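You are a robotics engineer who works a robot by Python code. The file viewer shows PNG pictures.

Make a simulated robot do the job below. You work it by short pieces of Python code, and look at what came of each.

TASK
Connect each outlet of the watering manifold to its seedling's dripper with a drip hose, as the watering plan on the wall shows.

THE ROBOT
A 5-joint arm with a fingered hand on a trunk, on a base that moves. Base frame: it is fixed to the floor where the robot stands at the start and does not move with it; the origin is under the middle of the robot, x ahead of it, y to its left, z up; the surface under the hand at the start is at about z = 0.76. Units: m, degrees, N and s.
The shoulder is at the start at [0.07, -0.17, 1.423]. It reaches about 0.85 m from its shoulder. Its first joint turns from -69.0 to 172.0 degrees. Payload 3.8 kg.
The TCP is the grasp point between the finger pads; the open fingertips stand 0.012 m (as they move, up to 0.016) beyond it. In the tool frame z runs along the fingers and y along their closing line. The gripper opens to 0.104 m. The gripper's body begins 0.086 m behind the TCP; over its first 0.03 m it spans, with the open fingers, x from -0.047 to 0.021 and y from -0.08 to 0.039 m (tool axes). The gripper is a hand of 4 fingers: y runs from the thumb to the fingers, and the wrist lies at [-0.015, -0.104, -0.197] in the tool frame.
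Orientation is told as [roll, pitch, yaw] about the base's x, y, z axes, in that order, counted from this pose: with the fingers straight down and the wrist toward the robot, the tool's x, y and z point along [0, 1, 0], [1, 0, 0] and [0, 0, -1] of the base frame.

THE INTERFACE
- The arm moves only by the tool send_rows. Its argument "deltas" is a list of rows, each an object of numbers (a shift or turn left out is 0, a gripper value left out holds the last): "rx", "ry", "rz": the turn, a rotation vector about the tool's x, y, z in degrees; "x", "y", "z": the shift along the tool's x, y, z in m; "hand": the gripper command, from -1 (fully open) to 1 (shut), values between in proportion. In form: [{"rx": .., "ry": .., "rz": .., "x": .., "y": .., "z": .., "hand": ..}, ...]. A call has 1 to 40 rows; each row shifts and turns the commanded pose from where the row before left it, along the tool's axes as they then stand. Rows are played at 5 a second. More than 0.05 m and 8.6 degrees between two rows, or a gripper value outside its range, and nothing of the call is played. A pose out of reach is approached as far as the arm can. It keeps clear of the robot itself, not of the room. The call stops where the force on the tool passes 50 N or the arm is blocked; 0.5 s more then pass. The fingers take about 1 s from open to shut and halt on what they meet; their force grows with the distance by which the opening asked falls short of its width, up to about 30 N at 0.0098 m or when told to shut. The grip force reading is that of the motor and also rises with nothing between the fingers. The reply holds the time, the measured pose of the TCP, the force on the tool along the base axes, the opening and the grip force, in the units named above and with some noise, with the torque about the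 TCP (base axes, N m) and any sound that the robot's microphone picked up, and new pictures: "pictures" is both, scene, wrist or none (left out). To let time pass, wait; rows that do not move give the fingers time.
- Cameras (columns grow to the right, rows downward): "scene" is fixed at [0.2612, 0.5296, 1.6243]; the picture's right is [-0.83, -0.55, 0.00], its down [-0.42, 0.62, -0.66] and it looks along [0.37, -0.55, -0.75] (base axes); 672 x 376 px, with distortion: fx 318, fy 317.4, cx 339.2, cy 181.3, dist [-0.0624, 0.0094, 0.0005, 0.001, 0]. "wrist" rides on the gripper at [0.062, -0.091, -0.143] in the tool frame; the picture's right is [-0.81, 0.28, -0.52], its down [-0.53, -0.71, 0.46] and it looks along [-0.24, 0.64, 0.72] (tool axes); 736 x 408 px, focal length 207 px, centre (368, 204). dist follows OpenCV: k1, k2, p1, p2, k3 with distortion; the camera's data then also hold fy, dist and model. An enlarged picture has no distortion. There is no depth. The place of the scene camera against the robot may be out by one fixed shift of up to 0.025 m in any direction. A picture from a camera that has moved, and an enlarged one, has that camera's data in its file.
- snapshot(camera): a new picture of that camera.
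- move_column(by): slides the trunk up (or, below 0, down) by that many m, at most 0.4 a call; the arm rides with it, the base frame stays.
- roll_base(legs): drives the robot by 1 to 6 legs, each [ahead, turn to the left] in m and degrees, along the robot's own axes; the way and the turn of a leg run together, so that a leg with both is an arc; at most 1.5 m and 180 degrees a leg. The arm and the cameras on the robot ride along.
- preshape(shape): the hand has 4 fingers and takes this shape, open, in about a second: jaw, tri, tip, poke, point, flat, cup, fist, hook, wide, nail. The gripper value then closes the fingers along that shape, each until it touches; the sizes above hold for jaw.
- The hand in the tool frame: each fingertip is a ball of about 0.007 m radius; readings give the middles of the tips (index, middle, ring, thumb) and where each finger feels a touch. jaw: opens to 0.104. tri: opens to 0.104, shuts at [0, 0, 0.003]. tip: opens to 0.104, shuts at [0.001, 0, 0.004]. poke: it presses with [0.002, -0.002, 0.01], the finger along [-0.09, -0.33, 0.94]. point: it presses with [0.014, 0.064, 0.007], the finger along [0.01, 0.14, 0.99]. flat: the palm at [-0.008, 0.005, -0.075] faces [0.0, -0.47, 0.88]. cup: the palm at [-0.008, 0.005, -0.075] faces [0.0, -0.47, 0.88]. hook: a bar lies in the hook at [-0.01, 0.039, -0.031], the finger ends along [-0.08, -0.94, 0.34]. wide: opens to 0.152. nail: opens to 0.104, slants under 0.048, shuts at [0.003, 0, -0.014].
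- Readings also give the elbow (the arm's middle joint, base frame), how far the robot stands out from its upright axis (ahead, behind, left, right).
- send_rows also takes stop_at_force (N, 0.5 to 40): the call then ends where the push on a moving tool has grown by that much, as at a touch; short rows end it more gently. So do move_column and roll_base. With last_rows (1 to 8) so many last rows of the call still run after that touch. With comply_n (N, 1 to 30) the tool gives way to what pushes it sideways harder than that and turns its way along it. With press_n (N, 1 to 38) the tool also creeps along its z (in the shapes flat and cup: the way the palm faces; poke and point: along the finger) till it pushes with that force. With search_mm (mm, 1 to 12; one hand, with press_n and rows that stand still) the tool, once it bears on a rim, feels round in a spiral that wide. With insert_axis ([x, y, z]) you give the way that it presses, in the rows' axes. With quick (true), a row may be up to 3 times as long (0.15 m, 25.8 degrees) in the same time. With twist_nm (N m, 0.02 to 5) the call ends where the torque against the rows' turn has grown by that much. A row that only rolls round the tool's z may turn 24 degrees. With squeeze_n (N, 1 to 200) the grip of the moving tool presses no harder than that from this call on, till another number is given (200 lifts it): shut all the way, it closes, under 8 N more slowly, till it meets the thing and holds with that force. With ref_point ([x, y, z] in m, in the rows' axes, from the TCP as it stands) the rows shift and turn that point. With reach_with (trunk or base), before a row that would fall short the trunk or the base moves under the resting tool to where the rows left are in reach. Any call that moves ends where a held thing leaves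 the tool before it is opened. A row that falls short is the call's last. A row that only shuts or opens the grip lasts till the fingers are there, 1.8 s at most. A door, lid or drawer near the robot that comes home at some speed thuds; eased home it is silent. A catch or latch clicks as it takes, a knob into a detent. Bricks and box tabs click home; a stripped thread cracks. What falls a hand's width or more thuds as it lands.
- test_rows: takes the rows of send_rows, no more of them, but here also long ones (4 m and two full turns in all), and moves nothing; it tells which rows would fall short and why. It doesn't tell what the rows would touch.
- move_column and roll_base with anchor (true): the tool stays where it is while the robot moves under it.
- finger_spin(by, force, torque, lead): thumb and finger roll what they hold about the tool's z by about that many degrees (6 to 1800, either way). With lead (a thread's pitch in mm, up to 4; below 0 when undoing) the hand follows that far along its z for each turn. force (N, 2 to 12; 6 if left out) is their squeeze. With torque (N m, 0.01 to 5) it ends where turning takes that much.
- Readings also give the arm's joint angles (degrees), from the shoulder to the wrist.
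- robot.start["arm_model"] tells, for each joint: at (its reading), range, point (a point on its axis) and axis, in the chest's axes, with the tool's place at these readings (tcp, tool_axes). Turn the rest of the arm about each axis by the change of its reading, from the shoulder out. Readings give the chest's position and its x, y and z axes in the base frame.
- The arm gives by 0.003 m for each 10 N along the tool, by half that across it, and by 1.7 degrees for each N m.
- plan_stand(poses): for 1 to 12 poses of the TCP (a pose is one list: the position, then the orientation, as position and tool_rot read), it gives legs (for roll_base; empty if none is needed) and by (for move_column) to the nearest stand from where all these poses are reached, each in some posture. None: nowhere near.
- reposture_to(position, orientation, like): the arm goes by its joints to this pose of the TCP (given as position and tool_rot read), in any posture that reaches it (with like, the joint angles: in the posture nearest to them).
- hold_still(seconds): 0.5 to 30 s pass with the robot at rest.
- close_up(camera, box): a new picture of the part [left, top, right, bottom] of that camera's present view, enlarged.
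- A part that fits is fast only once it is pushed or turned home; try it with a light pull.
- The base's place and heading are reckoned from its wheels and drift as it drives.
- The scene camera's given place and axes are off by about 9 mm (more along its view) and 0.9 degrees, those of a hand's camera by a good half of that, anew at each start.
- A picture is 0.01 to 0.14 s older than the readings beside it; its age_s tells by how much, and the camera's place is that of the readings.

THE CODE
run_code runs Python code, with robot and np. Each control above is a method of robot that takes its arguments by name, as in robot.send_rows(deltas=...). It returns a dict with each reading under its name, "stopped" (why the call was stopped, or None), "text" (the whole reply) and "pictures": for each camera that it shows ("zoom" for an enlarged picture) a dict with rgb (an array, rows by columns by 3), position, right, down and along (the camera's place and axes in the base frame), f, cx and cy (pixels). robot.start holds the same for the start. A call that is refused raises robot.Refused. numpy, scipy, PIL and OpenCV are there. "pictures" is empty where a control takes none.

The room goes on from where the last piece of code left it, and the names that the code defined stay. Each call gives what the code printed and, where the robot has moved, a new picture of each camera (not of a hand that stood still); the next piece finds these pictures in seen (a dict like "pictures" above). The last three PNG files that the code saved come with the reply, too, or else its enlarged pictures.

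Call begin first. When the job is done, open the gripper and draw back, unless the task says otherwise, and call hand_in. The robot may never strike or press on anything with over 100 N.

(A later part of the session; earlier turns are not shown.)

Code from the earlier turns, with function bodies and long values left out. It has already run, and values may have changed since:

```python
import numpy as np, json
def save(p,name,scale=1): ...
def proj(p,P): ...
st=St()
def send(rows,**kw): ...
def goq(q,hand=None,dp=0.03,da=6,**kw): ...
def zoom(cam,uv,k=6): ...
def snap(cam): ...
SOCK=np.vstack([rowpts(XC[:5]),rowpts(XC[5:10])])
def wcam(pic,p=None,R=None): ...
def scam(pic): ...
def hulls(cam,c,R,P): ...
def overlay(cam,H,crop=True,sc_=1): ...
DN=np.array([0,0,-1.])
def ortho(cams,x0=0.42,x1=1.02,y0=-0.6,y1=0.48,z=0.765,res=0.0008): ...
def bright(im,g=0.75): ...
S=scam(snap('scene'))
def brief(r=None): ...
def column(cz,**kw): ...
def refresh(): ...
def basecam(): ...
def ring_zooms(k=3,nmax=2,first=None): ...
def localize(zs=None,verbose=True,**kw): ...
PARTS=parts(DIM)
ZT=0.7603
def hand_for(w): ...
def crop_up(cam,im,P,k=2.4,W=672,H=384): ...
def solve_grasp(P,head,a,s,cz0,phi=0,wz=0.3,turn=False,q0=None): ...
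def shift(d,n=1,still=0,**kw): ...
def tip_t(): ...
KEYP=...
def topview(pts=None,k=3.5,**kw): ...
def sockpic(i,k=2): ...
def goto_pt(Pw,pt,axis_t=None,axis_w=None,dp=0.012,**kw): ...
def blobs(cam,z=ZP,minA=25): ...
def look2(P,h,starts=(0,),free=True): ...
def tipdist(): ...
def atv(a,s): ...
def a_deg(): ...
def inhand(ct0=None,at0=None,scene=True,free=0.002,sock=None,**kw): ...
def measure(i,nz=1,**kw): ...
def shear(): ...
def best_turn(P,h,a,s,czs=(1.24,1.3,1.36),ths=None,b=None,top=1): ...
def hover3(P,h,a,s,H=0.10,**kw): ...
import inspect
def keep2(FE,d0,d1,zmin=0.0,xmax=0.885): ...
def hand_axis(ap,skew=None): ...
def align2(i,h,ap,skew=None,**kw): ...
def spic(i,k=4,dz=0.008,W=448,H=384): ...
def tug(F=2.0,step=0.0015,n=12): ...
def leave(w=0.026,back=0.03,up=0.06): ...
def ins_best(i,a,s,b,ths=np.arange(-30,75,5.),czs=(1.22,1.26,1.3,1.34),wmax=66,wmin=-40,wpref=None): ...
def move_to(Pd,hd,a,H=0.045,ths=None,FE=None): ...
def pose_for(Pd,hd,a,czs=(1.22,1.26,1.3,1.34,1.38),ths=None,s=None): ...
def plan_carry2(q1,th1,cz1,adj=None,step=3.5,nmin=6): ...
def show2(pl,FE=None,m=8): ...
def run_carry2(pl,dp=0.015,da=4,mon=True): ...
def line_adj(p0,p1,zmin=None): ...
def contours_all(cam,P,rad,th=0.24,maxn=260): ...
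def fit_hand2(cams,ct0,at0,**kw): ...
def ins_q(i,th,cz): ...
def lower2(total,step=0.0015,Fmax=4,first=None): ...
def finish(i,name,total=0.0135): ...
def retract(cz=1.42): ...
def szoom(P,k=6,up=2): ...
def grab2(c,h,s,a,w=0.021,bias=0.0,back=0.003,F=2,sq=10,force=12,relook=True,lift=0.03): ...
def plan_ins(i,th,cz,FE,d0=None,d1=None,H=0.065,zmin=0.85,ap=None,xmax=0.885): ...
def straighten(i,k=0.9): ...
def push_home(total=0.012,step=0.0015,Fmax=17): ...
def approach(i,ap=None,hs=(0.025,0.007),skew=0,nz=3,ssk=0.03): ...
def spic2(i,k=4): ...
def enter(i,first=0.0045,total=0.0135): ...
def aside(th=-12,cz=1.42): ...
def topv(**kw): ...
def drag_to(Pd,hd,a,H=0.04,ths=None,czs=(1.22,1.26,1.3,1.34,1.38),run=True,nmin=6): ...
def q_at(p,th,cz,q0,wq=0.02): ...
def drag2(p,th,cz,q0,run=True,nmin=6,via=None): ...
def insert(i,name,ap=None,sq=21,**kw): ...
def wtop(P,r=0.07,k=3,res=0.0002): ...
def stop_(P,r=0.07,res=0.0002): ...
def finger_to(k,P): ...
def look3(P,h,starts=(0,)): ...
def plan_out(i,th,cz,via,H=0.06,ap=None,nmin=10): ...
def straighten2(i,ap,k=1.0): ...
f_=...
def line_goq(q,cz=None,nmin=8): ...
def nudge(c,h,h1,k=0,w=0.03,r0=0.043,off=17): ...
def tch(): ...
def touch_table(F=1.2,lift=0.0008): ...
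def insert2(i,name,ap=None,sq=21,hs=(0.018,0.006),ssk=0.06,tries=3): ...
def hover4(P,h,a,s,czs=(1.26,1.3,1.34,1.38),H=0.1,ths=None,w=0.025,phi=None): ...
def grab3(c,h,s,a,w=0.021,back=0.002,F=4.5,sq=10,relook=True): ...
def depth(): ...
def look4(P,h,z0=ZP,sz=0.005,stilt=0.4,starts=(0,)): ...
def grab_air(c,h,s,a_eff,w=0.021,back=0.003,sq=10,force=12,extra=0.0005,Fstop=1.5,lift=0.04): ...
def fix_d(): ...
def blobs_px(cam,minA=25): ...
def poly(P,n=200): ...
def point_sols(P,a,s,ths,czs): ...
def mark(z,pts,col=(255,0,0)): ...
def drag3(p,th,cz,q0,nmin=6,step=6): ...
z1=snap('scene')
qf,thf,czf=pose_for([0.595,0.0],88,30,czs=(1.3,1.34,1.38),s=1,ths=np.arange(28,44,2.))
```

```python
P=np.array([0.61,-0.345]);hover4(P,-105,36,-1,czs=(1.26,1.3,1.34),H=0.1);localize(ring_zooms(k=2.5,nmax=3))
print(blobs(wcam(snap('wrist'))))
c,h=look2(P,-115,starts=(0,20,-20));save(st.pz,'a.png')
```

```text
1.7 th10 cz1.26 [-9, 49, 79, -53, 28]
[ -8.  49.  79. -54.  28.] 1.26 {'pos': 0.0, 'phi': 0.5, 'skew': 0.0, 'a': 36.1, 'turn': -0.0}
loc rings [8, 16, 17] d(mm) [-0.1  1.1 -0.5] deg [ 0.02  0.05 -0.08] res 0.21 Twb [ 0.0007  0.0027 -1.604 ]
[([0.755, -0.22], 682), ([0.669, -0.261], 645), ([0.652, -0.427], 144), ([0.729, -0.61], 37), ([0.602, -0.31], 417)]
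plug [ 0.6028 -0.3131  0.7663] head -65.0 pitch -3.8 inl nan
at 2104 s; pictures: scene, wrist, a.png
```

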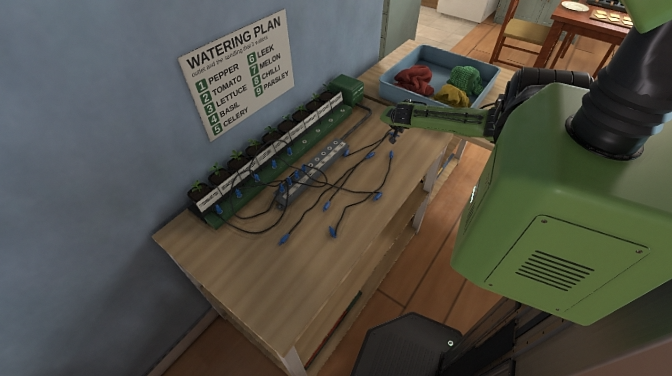

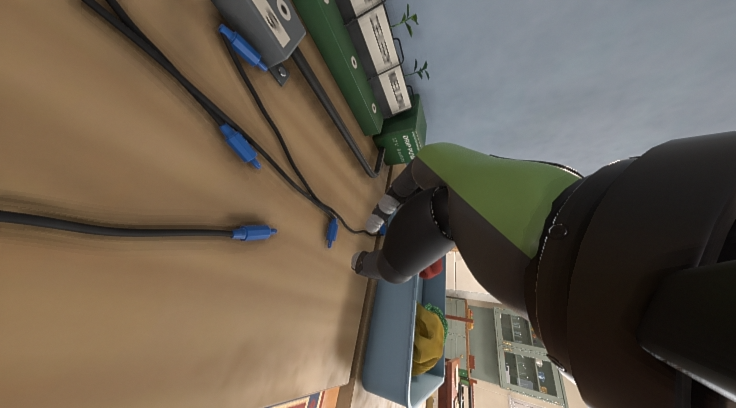

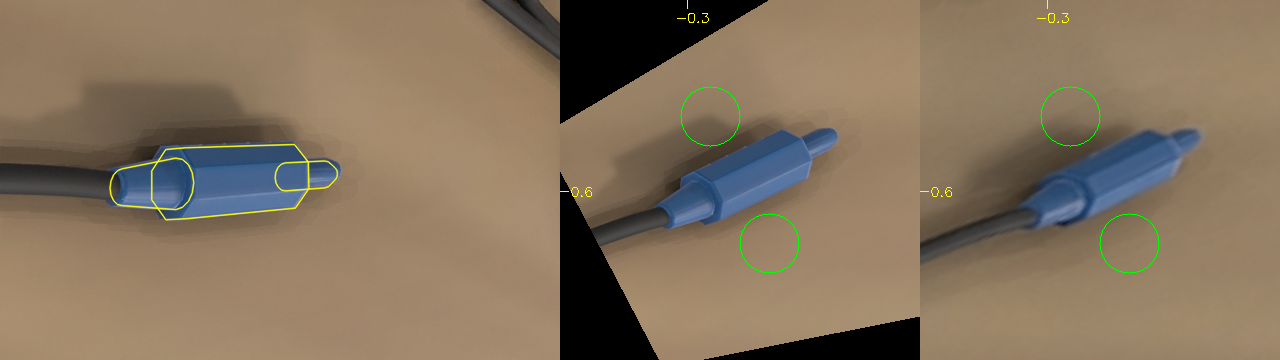

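```python
hover4(c,h,36,-1,czs=(1.3,1.34,1.38),phi=0.0);c,h=look3(c,h)
im=grab2(c,h,-1,36,back=0.003,F=3.5,lift=0.03);save(im,'a.png');print(np.round(depth(),1))
```

```text
1.4 th19 cz1.38 [-18, 45, 50, 5, 11]
[-18.  45.  50.   5.  11.] 1.38 {'pos': 0.0, 'phi': 0.0, 'skew': -0.0, 'a': 35.9, 'turn': -0.0}
plug [ 0.6015 -0.312   0.7658] head -64.0 pitch -0.1 inl 0.72
relook [-0.2  0.5  0.8] -0.3 inl 0.77
down [ 1.9 -0.6  8.6] [-1.3  0.6  5.7] [True, False, False, False]
closed 9.6 [1.5, 23.8, 1.2] [0.9 1.1 6.2]
force 12.2 shear [2.9, 21.6, 1.8]
inhand ct [ 0.7 -0.8  6.3] a 32.4 skew -0.2 sh [0. 0. 0.] inl 0.53 out 0.00 [410] dist 22.9 g 12.2
[1.9 1.5]
at 2131 s; pictures: scene, wrist, a.png
```

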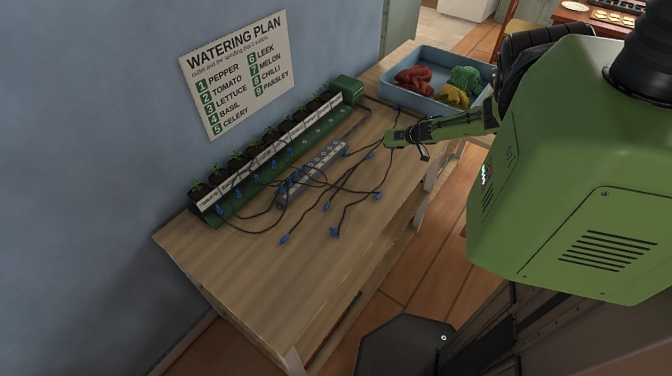

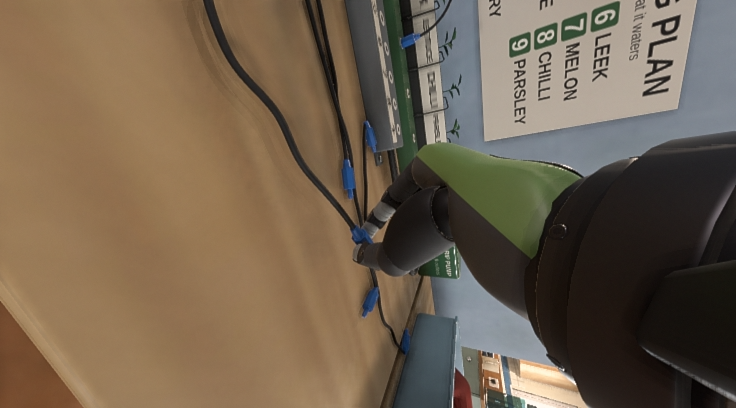

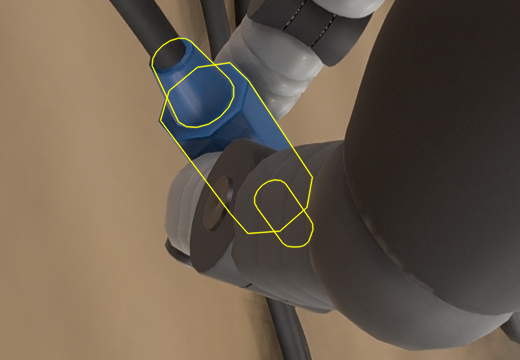

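```python
def chk(tag=''):
    refresh();c0,a0=st.ct.copy(),st.at.copy()
    try: im=inhand(scene=False,ssk=0.05)
    except Exception as e: print(e);return False
    if st.fit['inl']<0.25: st.ct,st.at=c0,a0;print(tag,'fit doubtful',shear());return tipdist()>21
    print(tag,np.round(depth(),1),shear());return depth()[1]<3.0 and tipdist()>20
def carry_chk(pl,cuts):
    k0=0
    for k in list(cuts)+[len(pl)-1]:
        run_carry2(pl[k0:k+1]);k0=k
        if k<len(pl)-1 and not chk('k%d'%k): print('HALT');return False
    return True
pl=plan_out(14,10,1.22,[(0.70,-0.31,0.865),(0.82,-0.25,0.88)],ap=34,H=0.065)
if carry_chk(pl,[3,6]):
    refresh();brief();column(st.cp[2]-0.03);im=measure(14,nz=3,ssk=0.05);save(im,'a.png');print(np.round(depth(),1))
```

```text
[ 31.  29.  48. -22.  96.] 23
path [[0.6, -0.31, 0.81], [0.63, -0.31, 0.83], [0.67, -0.31, 0.85], [0.7, -0.31, 0.86], [0.73, -0.29, 0.87], [0.77, -0.28, 0.87], [0.8, -0.26, 0.88], [0.83, -0.24, 0.88], [0.85, -0.21, 0.88], [0.88, -0.19, 0.89], [0.9, -0.16, 0.89]] low 0.804 maxx 0.914 
[[-19.0, 45.0, 51.0, 4.0, 11.0], [-10.0, 51.0, 58.0, -6.0, 47.0], [9.0, 43.0, 56.0, -16.0, 68.0], [26.0, 33.0, 51.0, -22.0, 88.0]]
inhand ct [ 0.3 -1.1  5.2] a 29.8 skew -4.2 sh [0. 0. 0.] inl 0.52 out 0.00 [437] dist 22.3 g 12.4
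k3 [1.4 0.5] [-1.4, 22.3, 2.5]
inhand ct [-1.  -0.5  5.4] a 20.0 skew 0.8 sh [0. 0. 0.] inl 0.52 out 0.00 [394] dist 22.2 g 11.8
k6 [2.2 2. ] [1.1, 22.2, 2.9]
t 2161.7 p [ 0.9048 -0.1616  0.8862] q [ 31.3  28.9  47.4 -21.8  95.1] F [-0.3 -0.1 -0.3] w 0.0067 g 12.3 base [0.13  0.209 9.962] cz 1.287 stop None
fixpose: few rings 1
inhand ct [-1.  -0.4  5.4] a 22.8 skew 2.4 sh [-0.3  0.1 -0. ] inl 0.51 out 0.00 [410, 150] dist 22.0 g 12.1
tip-sock mm [-6.5 -4.6 32.3] tilt [-9.6 -6.8] F [0. 0. 0.] w 23
[2.  1.2]
at 2163 s; pictures: scene, wrist, a.png
```

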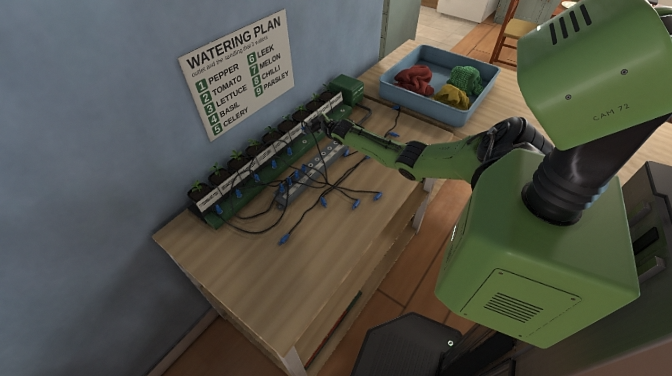

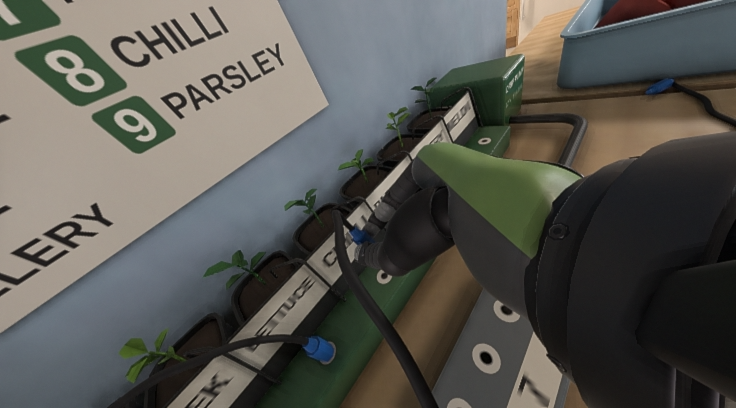

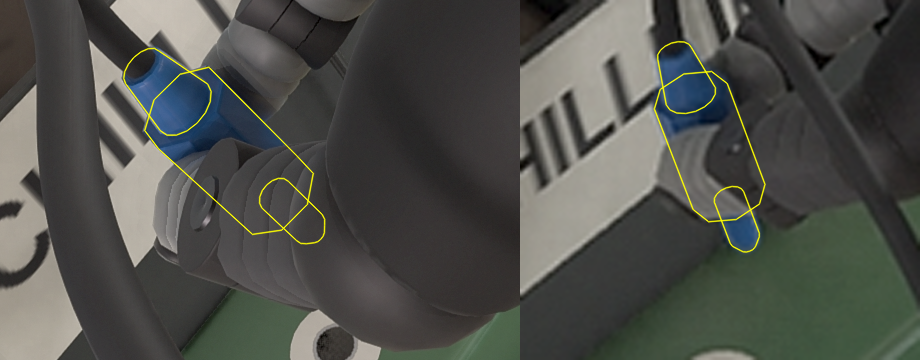

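```python
insert2(14,'A',ap=29,sq=20)
```

```text
fixpose: few rings 1
inhand ct [-1.1 -0.2  5.6] a 23.3 skew 2.4 sh [-0.8  0.  -0. ] inl 0.41 out 0.00 [346, 146] dist 22.4 g 12.0
tip-sock mm [ 1.7 -0.9 17.8] tilt [-4.7 -2.9] F [-0.2  0.2 -0.3] w 24
fixpose: few rings 1
inhand ct [-1.2 -0.2  5.8] a 22.6 skew 1.5 sh [ 0.2 -0.3  0. ] inl 0.56 out 0.00 [376, 142] dist 22.4 g 12.0
tip-sock mm [-0.5  0.3  6.4] tilt [-5.8 -2.3] F [ 0.  -0.1 -0.4] w 24
[0.7, 22.4, 3.3]
4.4:[0.1, -0.1, -0.4]/23.0 5.9:[0.1, 0.0, -0.4]/23.0 7.4:[-0.1, -0.2, 0.3]/23.0 8.9:[0.1, -0.2, 1.2]/22.5 10.4:[0.5, -0.3, 2.1]/21.6 11.9:[-0.3, -0.3, 4.0]/20.0 g 19.7
fixpose: few rings 1
inhand ct [ 0.  -0.9  5.1] a 23.0 skew 3.6 sh [-0.1 -0.4 -0. ] inl 0.45 out 0.01 [388, 120] dist 20.0 g 19.7
tip-sock mm [ 0.8 -0.2 -3.3] tilt [-4.4 -4.2] F [ 0.5 -0.3  3.6] w 24
[0.3, 20.0, 1.9] [True, False, False, True]
straighten [-1.8 -1.3  0. ]
[0.5 0.1 2.6] [0.6, 21.4, 2.5]
   2186.0 heard: snap
1.5:[1.3, -0.3, 3.2]/21.4 3.0:[1.1, -0.7, 3.5]/21.4 4.5:[1.0, -0.9, 4.6]/21.8 6.0:[0.7, -0.8, 5.1]/21.8 7.5:[1.2, -1.7, 6.5]/21.8 9.0:[0.8, -1.5, 7.6]/21.8 10.5:[0.2, -1.5, 9.0]/22.1 12.0:[0.3, -1.2, 10.4]/21.9 13.5:[0.2, -1.7, 8.1]/21.9 [-0.1, 21.9, 2.8] [True, False, False, True]
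tug [5.2, 2.8, 0.6, 0.3, -3.1] 
F [ 0.1 -0.3 -0.4]
RESULT True
at 2198 s; pictures: scene, wrist, a.png, b.png
```

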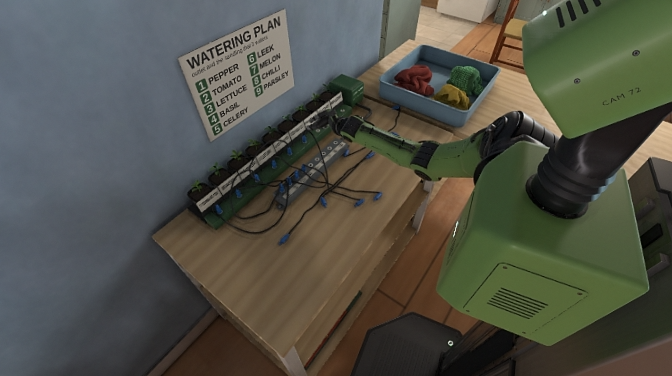

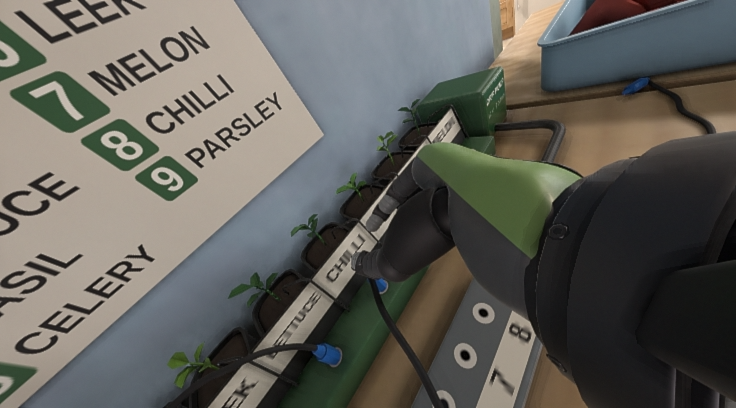

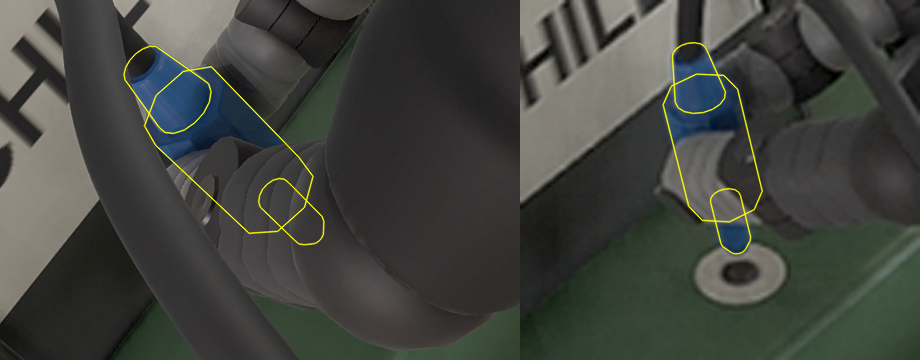

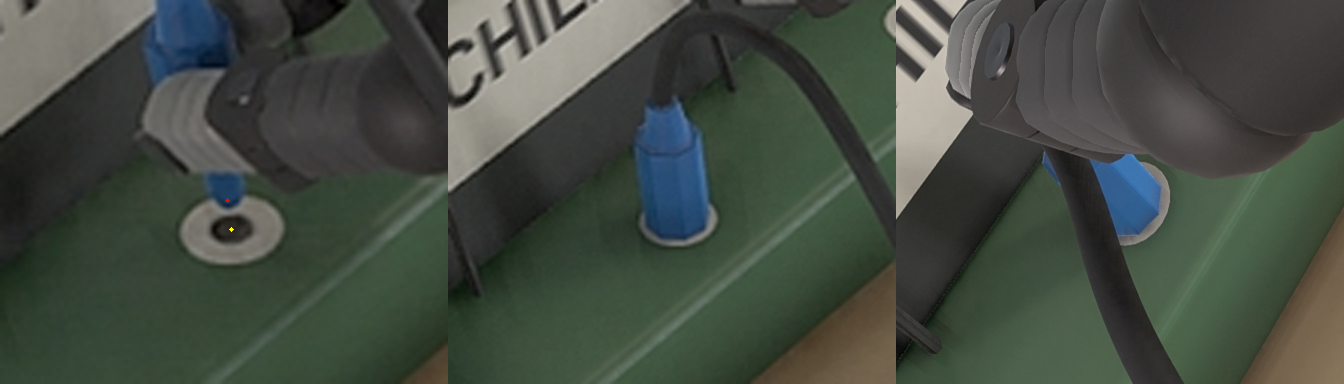

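```python
column(1.42);hover4(np.array([0.55,-0.42]),-95,36,-1,czs=(1.3,1.34),H=0.14)
save(topview(y0=-0.66,y1=0.3,x0=0.45,x1=1.02) if 'y0' in inspect.signature(ortho).parameters else topview(),'b.png')
```

```text
1.1 th7 cz1.34 [-7, 46, 54, -20, 18]
[ -6.  45.  53. -19.  16.] 1.341 {'pos': 0.0, 'phi': 0.5, 'skew': 0.1, 'a': 36.7, 'turn': 0.0}
at 2214 s; pictures: scene, wrist, b.png
```

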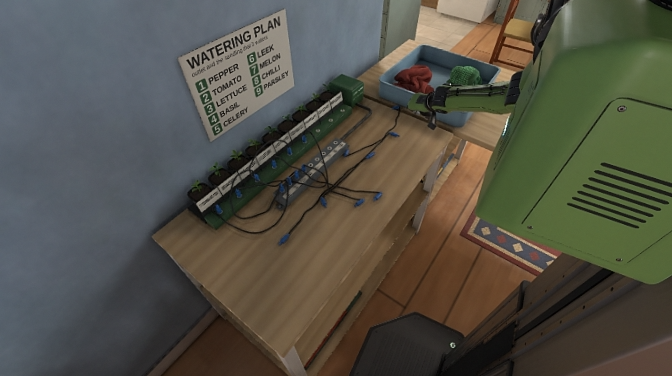

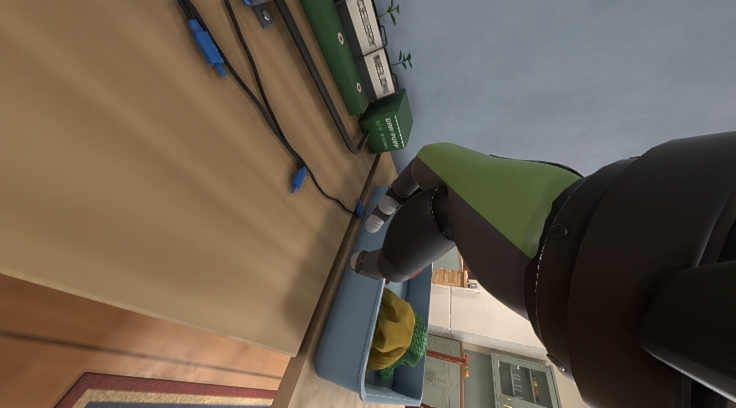

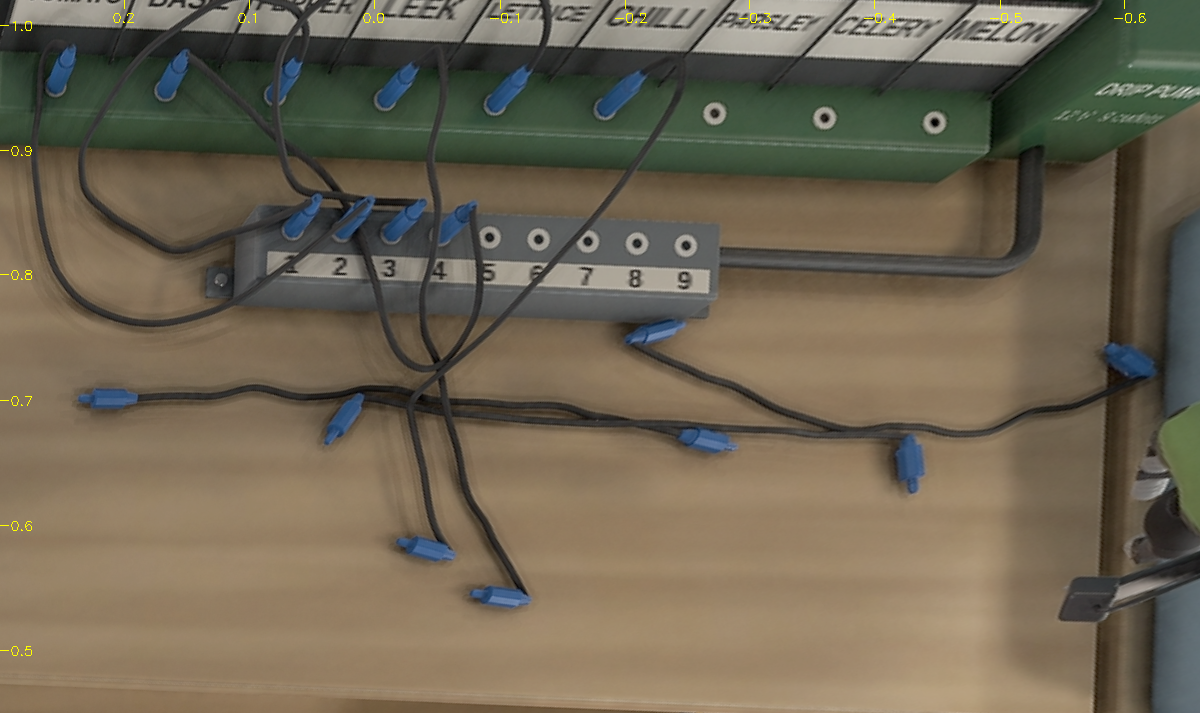

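```python
P=np.array([0.65,-0.428])
for s in (-1,1):
    for a in (-15,0,15,30): print(s,a,[f_(best_turn(P,p,a,s,czs=(1.14,1.2,1.26,1.32),ths=np.arange(-60,70,4.))) for p in (-175,-140)])
for p in (-135,-120,-105,-90): print(p,f_(best_turn(np.array([0.655,-0.445]),p,36,-1,czs=(1.2,1.26,1.32),ths=np.arange(-60,70,4.))))
Pc=np.array([0.66,-0.44]);b=stop_(Pc,r=0.08,res=0.00025);a=wtop(Pc,r=0.08,k=3,res=0.00025);save(np.hstack([a[:640,:640],b[:640,:640]]),'a.png')
```

```text
-1 -15 ['1.2 th-8 cz1.20 [35, 34, 50, -60, 69]', '24.9 th-32 cz1.14 [61, 9, 26, -48, 31]']
-1 0 ['2.2 th0 cz1.14 [38, 43, 51, -79, 62]', '1.6 th-24 cz1.14 [57, 17, 34, -56, 15]']
-1 15 ['3.2 th12 cz1.14 [38, 53, 37, -81, 56]', '1.8 th-4 cz1.20 [39, 36, 43, -58, 22]']
-1 30 ['19.7 th20 cz1.14 [32, 58, 31, -78, 44]', '2.1 th12 cz1.20 [24, 50, 45, -65, 32]']
1 -15 ['-', '-']
1 0 ['-', '-']
1 15 ['-', '-']
1 30 ['-', '-']
-135 2.4 th16 cz1.20 [21, 53, 39, -59, 29]
-120 1.5 th8 cz1.20 [21, 48, 50, -53, 15]
-105 1.0 th-8 cz1.20 [35, 32, 48, -43, -16]
-90 4.0 th36 cz1.26 [-38, 62, 34, -1, 64]
at 2214 s; pictures: a.png
```

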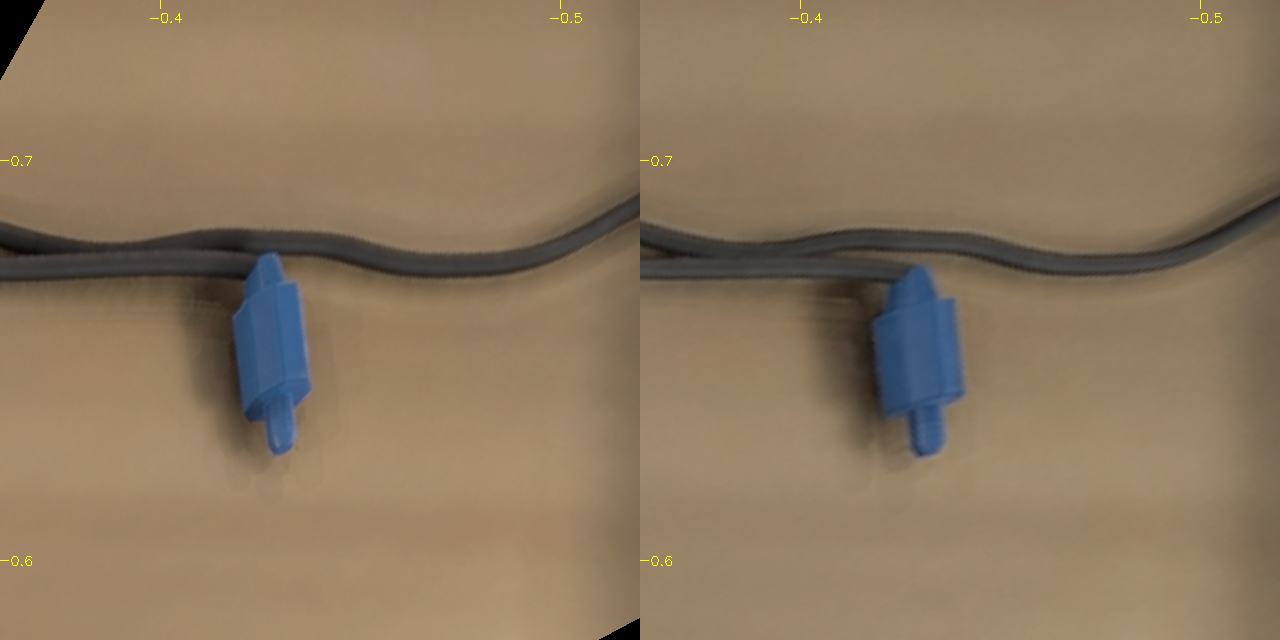

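```python
P=np.array([0.654,-0.44]);hover4(P,-143,34,-1,czs=(1.16,1.2,1.26),ths=np.arange(-10,40,2.))
c,h=look3(np.array([0.65,-0.428]),-175)
Pn=nudge(c,h,-144,k=0)
q,cz,e=solve_grasp(np.r_[Pn[:2],ZT+0.009],-144,34,-1,st.cp[2]-0.1,phi=0.3,q0=st.q);goq(q,hand=hand_for(0.025));refresh();print(q.round(),e)
c,h=look3(Pn,-144,starts=(0,12,-12));save(st.pz,'a.png')
```

```text
2.8 th18 cz1.20 [23, 54, 33, -61, 34]
[ 25.  54.  32. -61.  34.] 1.199 {'pos': 0.0, 'phi': 0.5, 'skew': -0.1, 'a': 33.7, 'turn': 0.0}
plug [ 0.6496 -0.4274  0.7657] head -173.5 pitch -0.7 inl 0.46
touch h 7.9 [-0.1  0.2  1. ] [False, False, False, True]
[-0.3 -0.3  0.8]
[ 24.  54.  33. -63.  34.] {'pos': np.float64(2.647296643472629e-06), 'phi': np.float64(0.3000620953539375), 'skew': np.float64(-0.20969141796739632), 'a': np.float64(33.52901125973415), 'turn': np.float64(1.0081351018393661e-06)}
plug [ 0.6552 -0.4382  0.7652] head -141.4 pitch -1.3 inl 0.57
at 2242 s; pictures: scene, wrist, a.png
```

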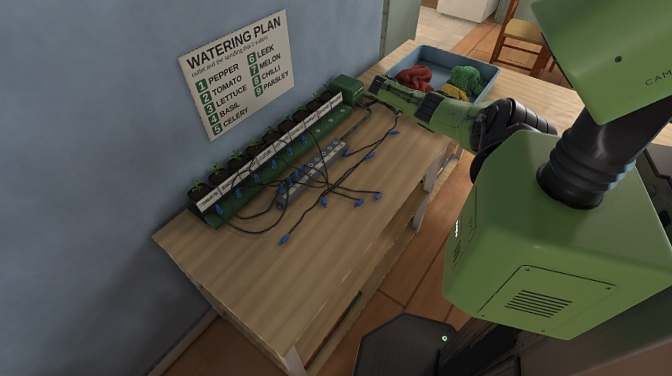

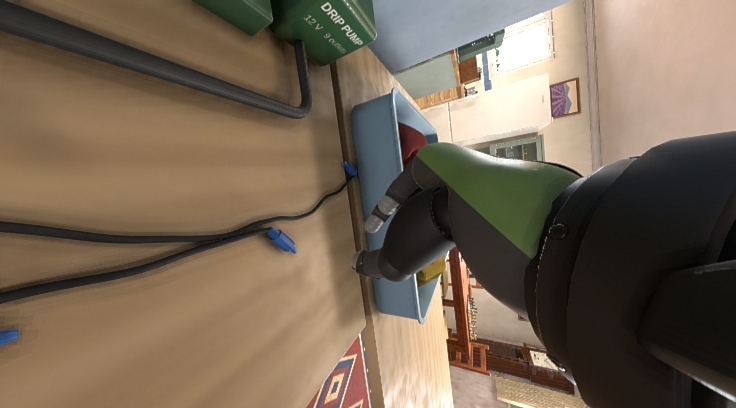

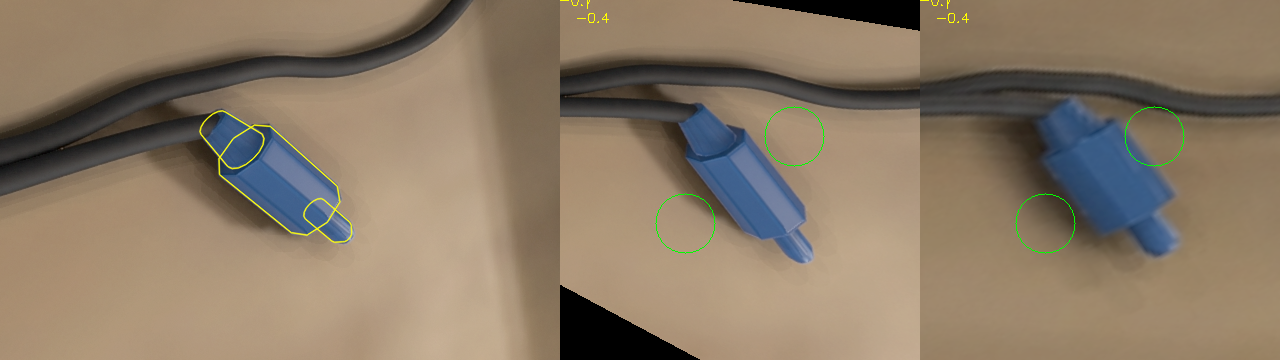

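```python
im=grab2(c,h,-1,34,w=0.019,back=0.002,F=3.5,lift=0.035);save(im,'a.png');print(np.round(depth(),1));brief()
print(ins_best(15,33,-1,st.base,ths=np.arange(-30,40,3.),czs=(1.14,1.18,1.22,1.26)))
```

```text
relook [-0.3 -1.   1.5] -0.4 inl 0.50
down [0.6 1.7 8.2] [-0.1  0.4  4.7] [True, False, False, True]
closed 10.5 [1.1, 24.6, 2.1] [ 0.9 -1.1  5.1]
force 12.4 shear [2.3, 22.3, 2.6]
inhand ct [1.5 0.2 6. ] a 34.2 skew 0.9 sh [0. 0. 0.] inl 0.50 out 0.00 [402] dist 23.2 g 12.3
[0.3 1.7]
t 2255.8 p [ 0.6578 -0.4353  0.8181] q [ 24.3  54.1  34.3 -63.7  34.6] F [0.  0.5 0.2] w 0.005 g 12.3 base [ 0.129  0.208 18.005] cz 1.239 stop None
(0.38, np.float64(3.0), 1.14, 15, array([ 41.,  28.,  48., -30.,  92.]))
at 2256 s; pictures: scene, wrist, a.png
```

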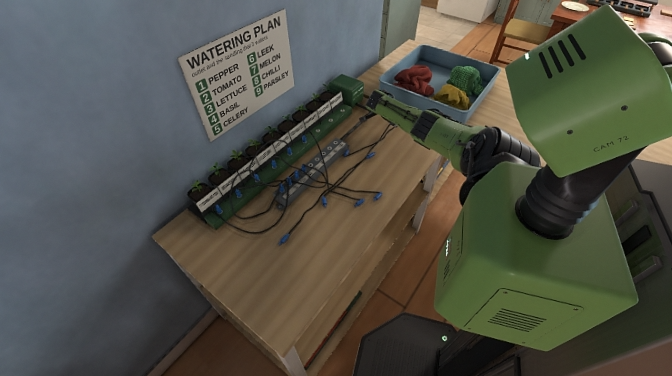

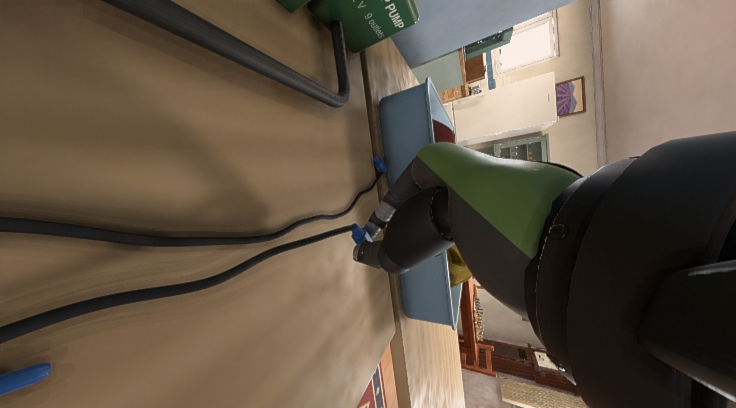

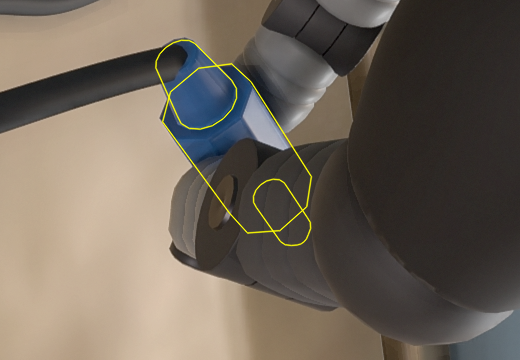

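```python
pl=drag2([0.60,-0.545,0.85],-2,1.22,[35,45,35,-40,50],run=False,nmin=7);print([(x[3]@st.at).round(2).tolist() for x in pl],[x[0].round().tolist() for x in pl])
K=np.array([x[2]+KEYP@x[3].T for x in pl]);print(K[-1].round(2))
run_carry2(pl,dp=0.008);print(chk())
save(topview(y0=-0.66,y1=0.3,x0=0.45,x1=1.02),'b.png')
```

```text
[ 19.  52.  54. -40.  50.] [-0.64 -0.66 -0.4 ]
path [[0.66, -0.44, 0.82], [0.65, -0.45, 0.82], [0.64, -0.47, 0.83], [0.63, -0.48, 0.83], [0.62, -0.5, 0.84], [0.62, -0.51, 0.84], [0.61, -0.53, 0.85], [0.6, -0.55, 0.85]] low 0.808 maxx 0.710 
[[-0.8, -0.6, -0.01], [-0.8, -0.6, -0.06], [-0.79, -0.6, -0.11], [-0.78, -0.61, -0.17], [-0.75, -0.62, -0.23], [-0.72, -0.63, -0.29], [-0.68, -0.65, -0.35], [-0.64, -0.66, -0.4]] [[24.0, 54.0, 34.0, -64.0, 35.0], [22.0, 54.0, 40.0, -63.0, 38.0], [20.0, 54.0, 45.0, -62.0, 41.0], [18.0, 54.0, 49.0, -59.0, 44.0], [17.0, 54.0, 52.0, -55.0, 47.0], [17.0, 54.0, 54.0, -51.0, 48.0], [18.0, 53.0, 54.0, -46.0, 50.0], [19.0, 52.0, 54.0, -40.0, 50.0]]
[[ 0.6  -0.55  0.84]
 [ 0.59 -0.39  0.94]
 [ 0.58 -0.57  0.9 ]
 [ 0.53 -0.51  0.94]
 [ 0.62 -0.56  0.92]
 [ 0.51 -0.39  0.99]]
inhand ct [1.5 1.6 5.6] a 34.3 skew 0.9 sh [0. 0. 0.] inl 0.42 out 0.00 [440] dist 22.6 g 12.0
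 [0.3 1.4] [-0.8, 22.6, 1.8]
True
at 2277 s; pictures: scene, wrist, b.png
```

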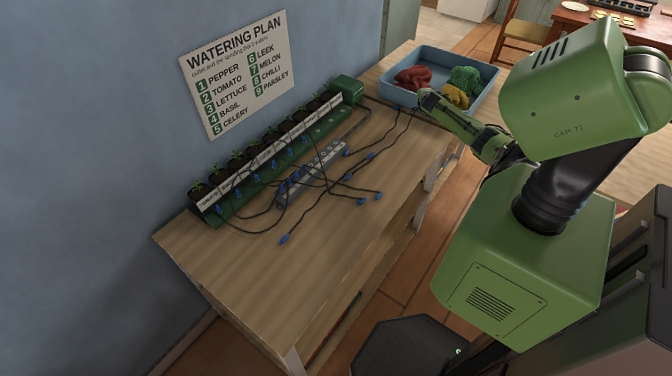

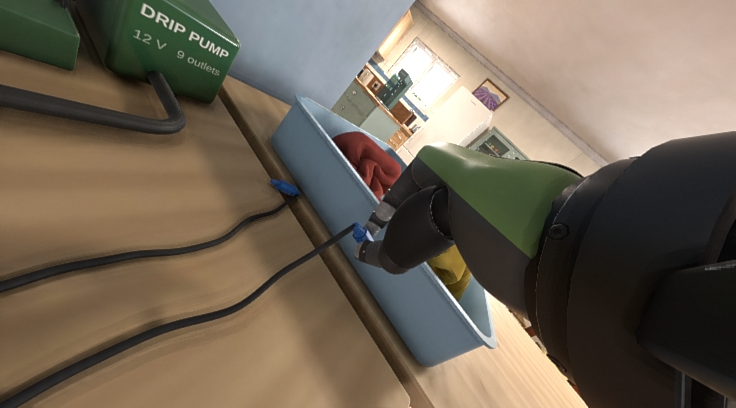

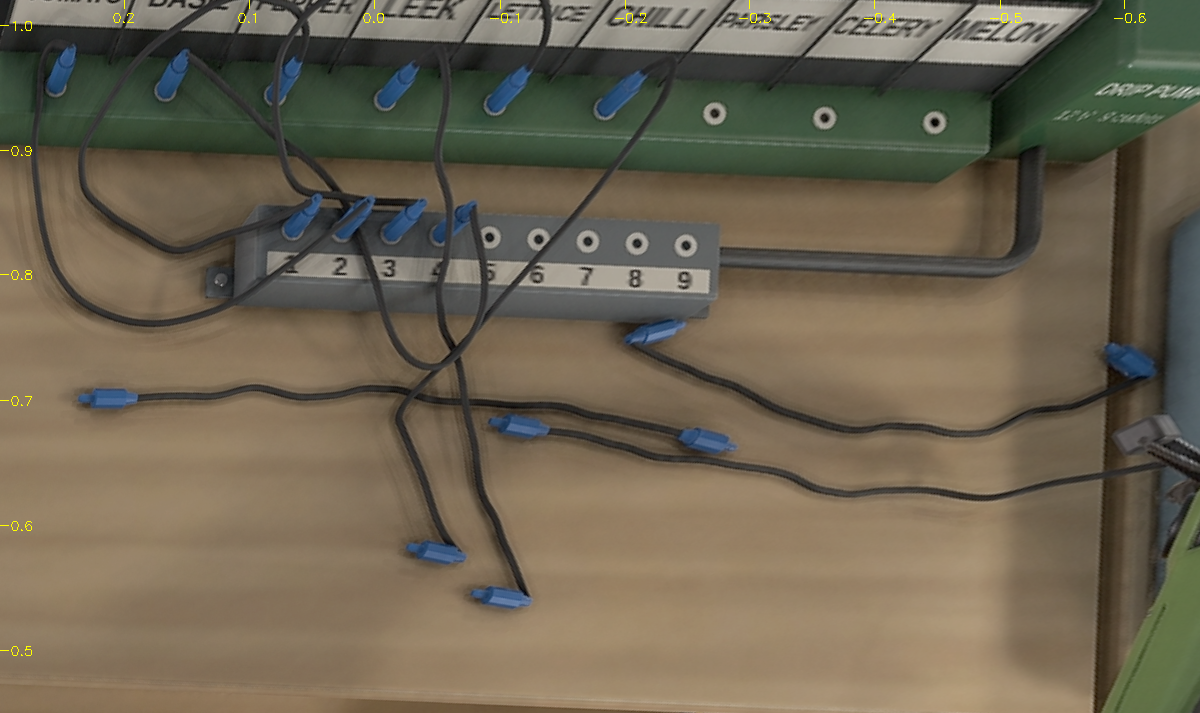

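```python
column(st.cp[2]+0.03)
pl=plan_out(15,3,1.17,[(0.70,-0.48,0.885),(0.82,-0.36,0.89)],ap=33,H=0.065)
if carry_chk(pl,[4,7]):
    refresh();brief();column(st.cp[2]-0.03);im=measure(15,nz=3,ssk=0.05);save(im,'a.png');print(np.round(depth(),1))
```

```text
[ 41.  27.  42. -24.  91.] 16
path [[0.6, -0.54, 0.88], [0.63, -0.52, 0.88], [0.67, -0.5, 0.88], [0.71, -0.47, 0.89], [0.74, -0.44, 0.89], [0.77, -0.41, 0.89], [0.8, -0.38, 0.89], [0.83, -0.35, 0.89], [0.85, -0.31, 0.89], [0.88, -0.28, 0.89], [0.9, -0.24, 0.89]] low 0.872 maxx 0.910 
[[18.0, 53.0, 55.0, -41.0, 51.0], [29.0, 45.0, 51.0, -38.0, 61.0], [34.0, 38.0, 50.0, -35.0, 74.0], [39.0, 30.0, 46.0, -28.0, 87.0]]
inhand ct [-0.1  0.3  6.3] a 18.0 skew 2.1 sh [0. 0. 0.] inl 0.33 out 0.00 [419] dist 20.6 g 11.7
k4 [3.3 1.6] [7.8, 20.6, 0.6]
inhand ct [-0.5  0.3  6.6] a 13.9 skew 0.9 sh [0. 0. 0.] inl 0.33 out 0.00 [407] dist 20.6 g 12.3
k7 [3.6 2. ] [7.8, 20.6, 0.6]
t 2300.6 p [ 0.9003 -0.2444  0.8853] q [ 41.5  27.   41.  -23.5  91. ] F [-0.3 -0.4 -0.2] w 0.0046 g 12.1 base [0.128 0.209 2.996] cz 1.235 stop None
fixpose: few rings 1
inhand ct [-0.6  0.3  6.1] a 13.2 skew 2.2 sh [-6.9  2.2 -0.1] inl 0.31 out 0.01 [386, 62] dist 20.6 g 11.8
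tip-sock mm [-15.3  -2.1  33.4] tilt [-18.3  -7.4] F [ 0.3 -0.1 -0.2] w 16
[3.6 1.5]
at 2302 s; pictures: scene, wrist, a.png
```

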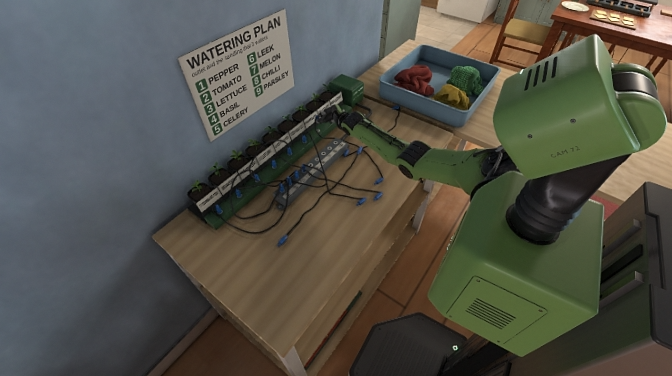

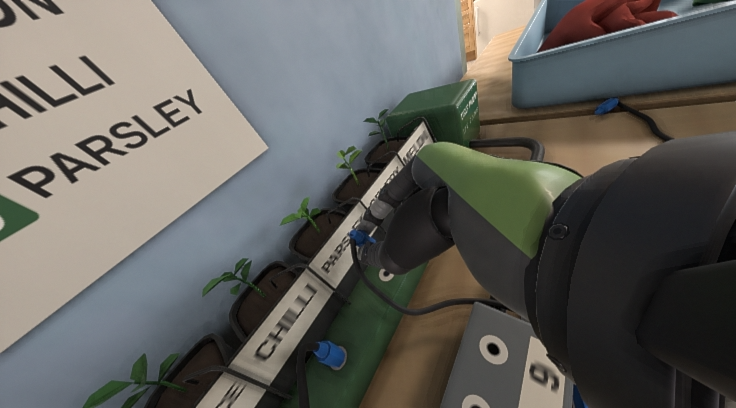

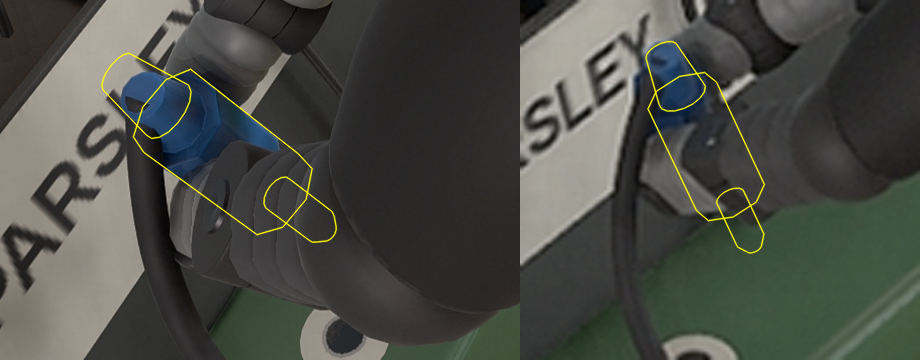

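```python
at=atv(25,-1);at[1]=0.3;at/=np.linalg.norm(at)
def inhand2(ct0,at0,scene=True,free=0.001,**kw):
    ct0=ct0.copy();ct0[1]=st.tips[[0,3],1].mean()+0.0005
    P=st.p+st.R@ct0;cams=[wcam(zoom('wrist',proj(basecam(),P+st.R@at0*0.008),6))]
    if scene: cams.append(scam(zoom('scene',proj(S,P),6)))
    o=fit_hand2(cams,ct0,at0,free=free,**kw);st.ct,st.at,st.Rt=o['ct'],o['at'],o['Rt'];st.fit=o
    P=st.p+st.R@st.ct;R=st.R@st.Rt
    ims=[bright(crop_up(cm,overlay(cm,hulls(cm,P+(o['sh'] if k else 0),R,PARTS)),P,k=(1,3.5)[k],W=(520,400)[k],H=360)) for k,cm in enumerate(cams)]
    st.p=st.p+o['sh'];print('ct',(st.ct*1e3).round(1),'a %.1f skew %.1f'%(a_deg(),np.degrees(np.arcsin(st.at[1]))),'sh',(o['sh']*1e3).round(1),'inl %.2f'%o['inl'],np.round(depth(),1),shear())
    return np.hstack(ims)
refresh();im=inhand2(np.array([0.0,0,0.005]),at,ssk=0.2);save(im,'a.png');print(st.tips[[0,3]],st.r.get('touch'),(st.R@st.at).round(2))
```

```text
ct [2.6 0.3 5.3] a 38.1 skew 19.7 sh [-0.9  1.8 -0.2] inl 0.42 [1.  1.2] [7.8, 20.6, 0.6]
[[ 0.0064  0.0101  0.0041]
 [-0.0014 -0.0105  0.0035]] [[0.0038, 0.0072, 0.005], None, None, [-0.0006, -0.0073, 0.0035]] [ 0.17 -0.3  -0.94]
at 2303 s; pictures: scene, wrist, a.png
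```

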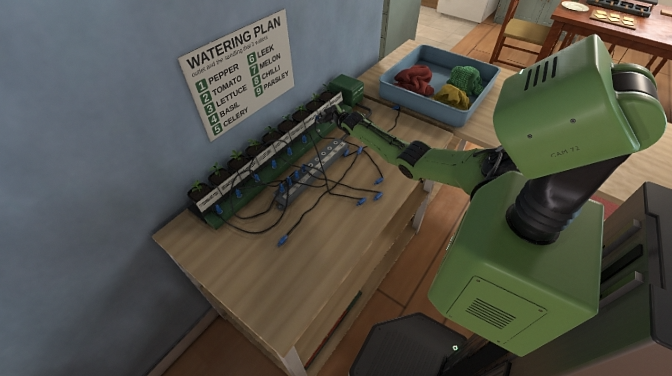

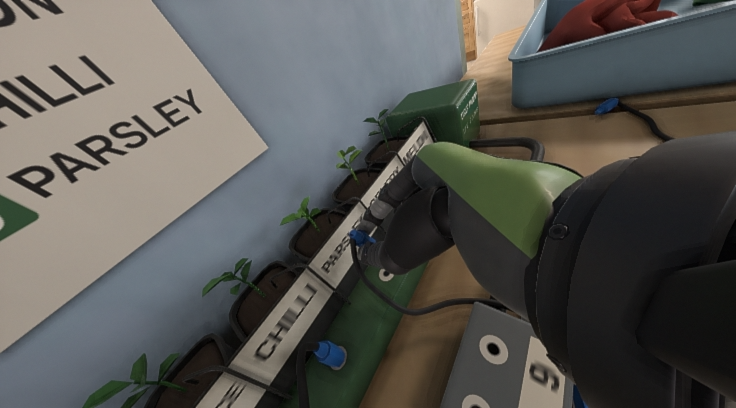

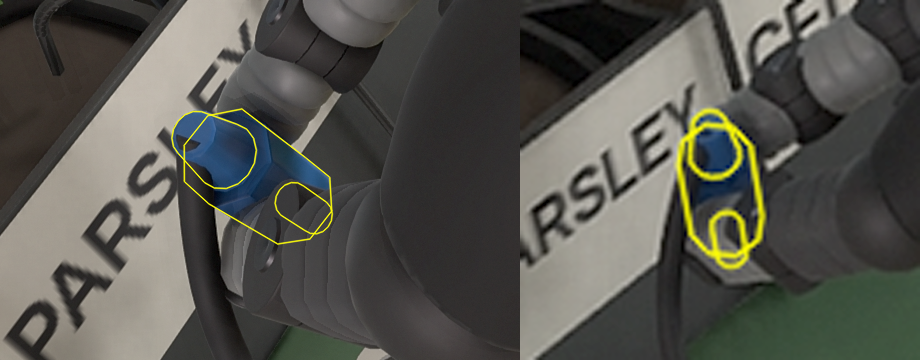

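```python
p0=st.p.copy()
column(st.cp[2]+0.065);refresh();print(shear())
shift([-0.06,0.055,0],n=8);refresh();print(shear())
im=inhand2(st.ct,st.at,scene=False,ssk=0.2)
shift([0.06,-0.055,0],n=8);column(st.cp[2]-0.06);refresh();print(shear())
im=inhand2(st.ct,st.at,ssk=0.2);save(im,'a.png')
zs=scam(zoom('scene',proj(S,np.array([0.82,-0.23,0.8])),4));save(bright(zs['rgb']),'b.png')
```

```text
[7.8, 21.5, 2.3]
[7.8, 21.5, 2.3]
ct [ 2.9 -0.1  4.6] a 39.0 skew 20.5 sh [0. 0. 0.] inl 0.36 [0.9 1.4] [7.8, 21.5, 2.3]
[8.8, 21.3, 1.7]
ct [ 2.1 -0.1  5.2] a 37.3 skew 19.0 sh [-0.1  1.  -0.1] inl 0.50 [1.2 1.5] [8.8, 21.3, 1.7]
at 2311 s; pictures: scene, wrist, a.png, b.png
```

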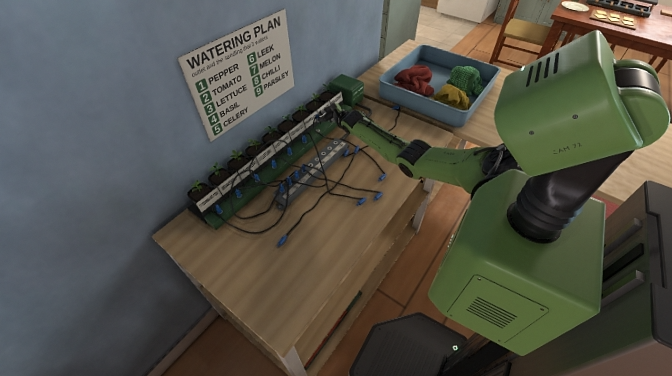

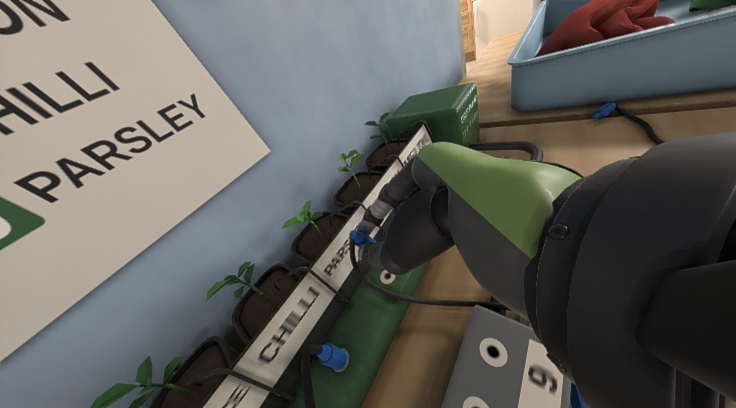

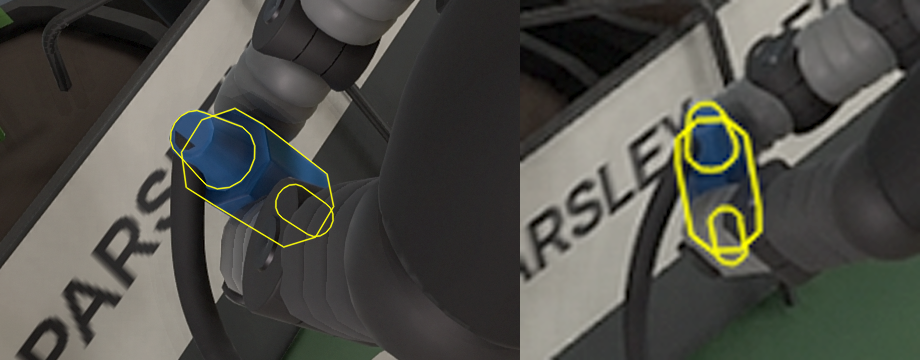

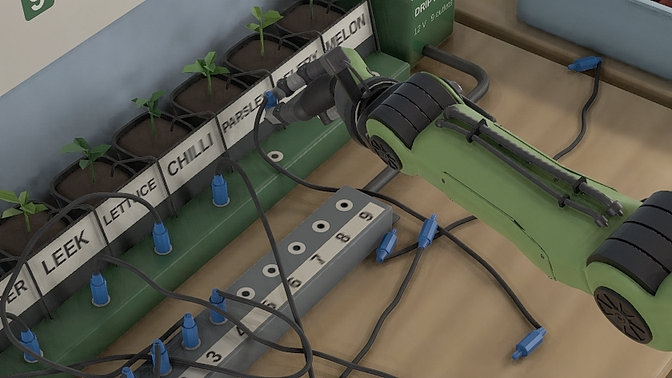

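```python
h0=(st.p+st.R@tip_t()-SOCK[15])[2];print(h0)
goto_pt(SOCK[15]+[0,0,h0],tip_t(),hand_axis(36,0.22),DN);refresh();print(shear(),st.q.round())
r=send([{'hand':1.0},{},{}],squeeze_n=15);refresh();print(st.r['gripper_force'],shear())
im=inhand2(st.ct,st.at,ssk=0.2);save(im,'a.png');print((st.R@st.at).round(2),((st.p+st.R@tip_t()-SOCK[15])*1e3).round(1))
save(np.hstack([spic2(15,2),sockpic(15,1)]),'b.png')
```

```text
0.04116746634352575
[8.8, 21.3, 1.7] [ 46.  26.  40. -37. 100.]
6.7 [4.7, 22.6, 2.0]
ct [-0.8 -0.5  6.8] a 31.8 skew 10.0 sh [-1.3  0.2 -0.1] inl 0.42 [1.4 2.5] [4.7, 22.6, 2.0]
[-0.08  0.02 -1.  ] [-3.5  3.9 35.9]
at 2314 s; pictures: scene, wrist, a.png, b.png
```

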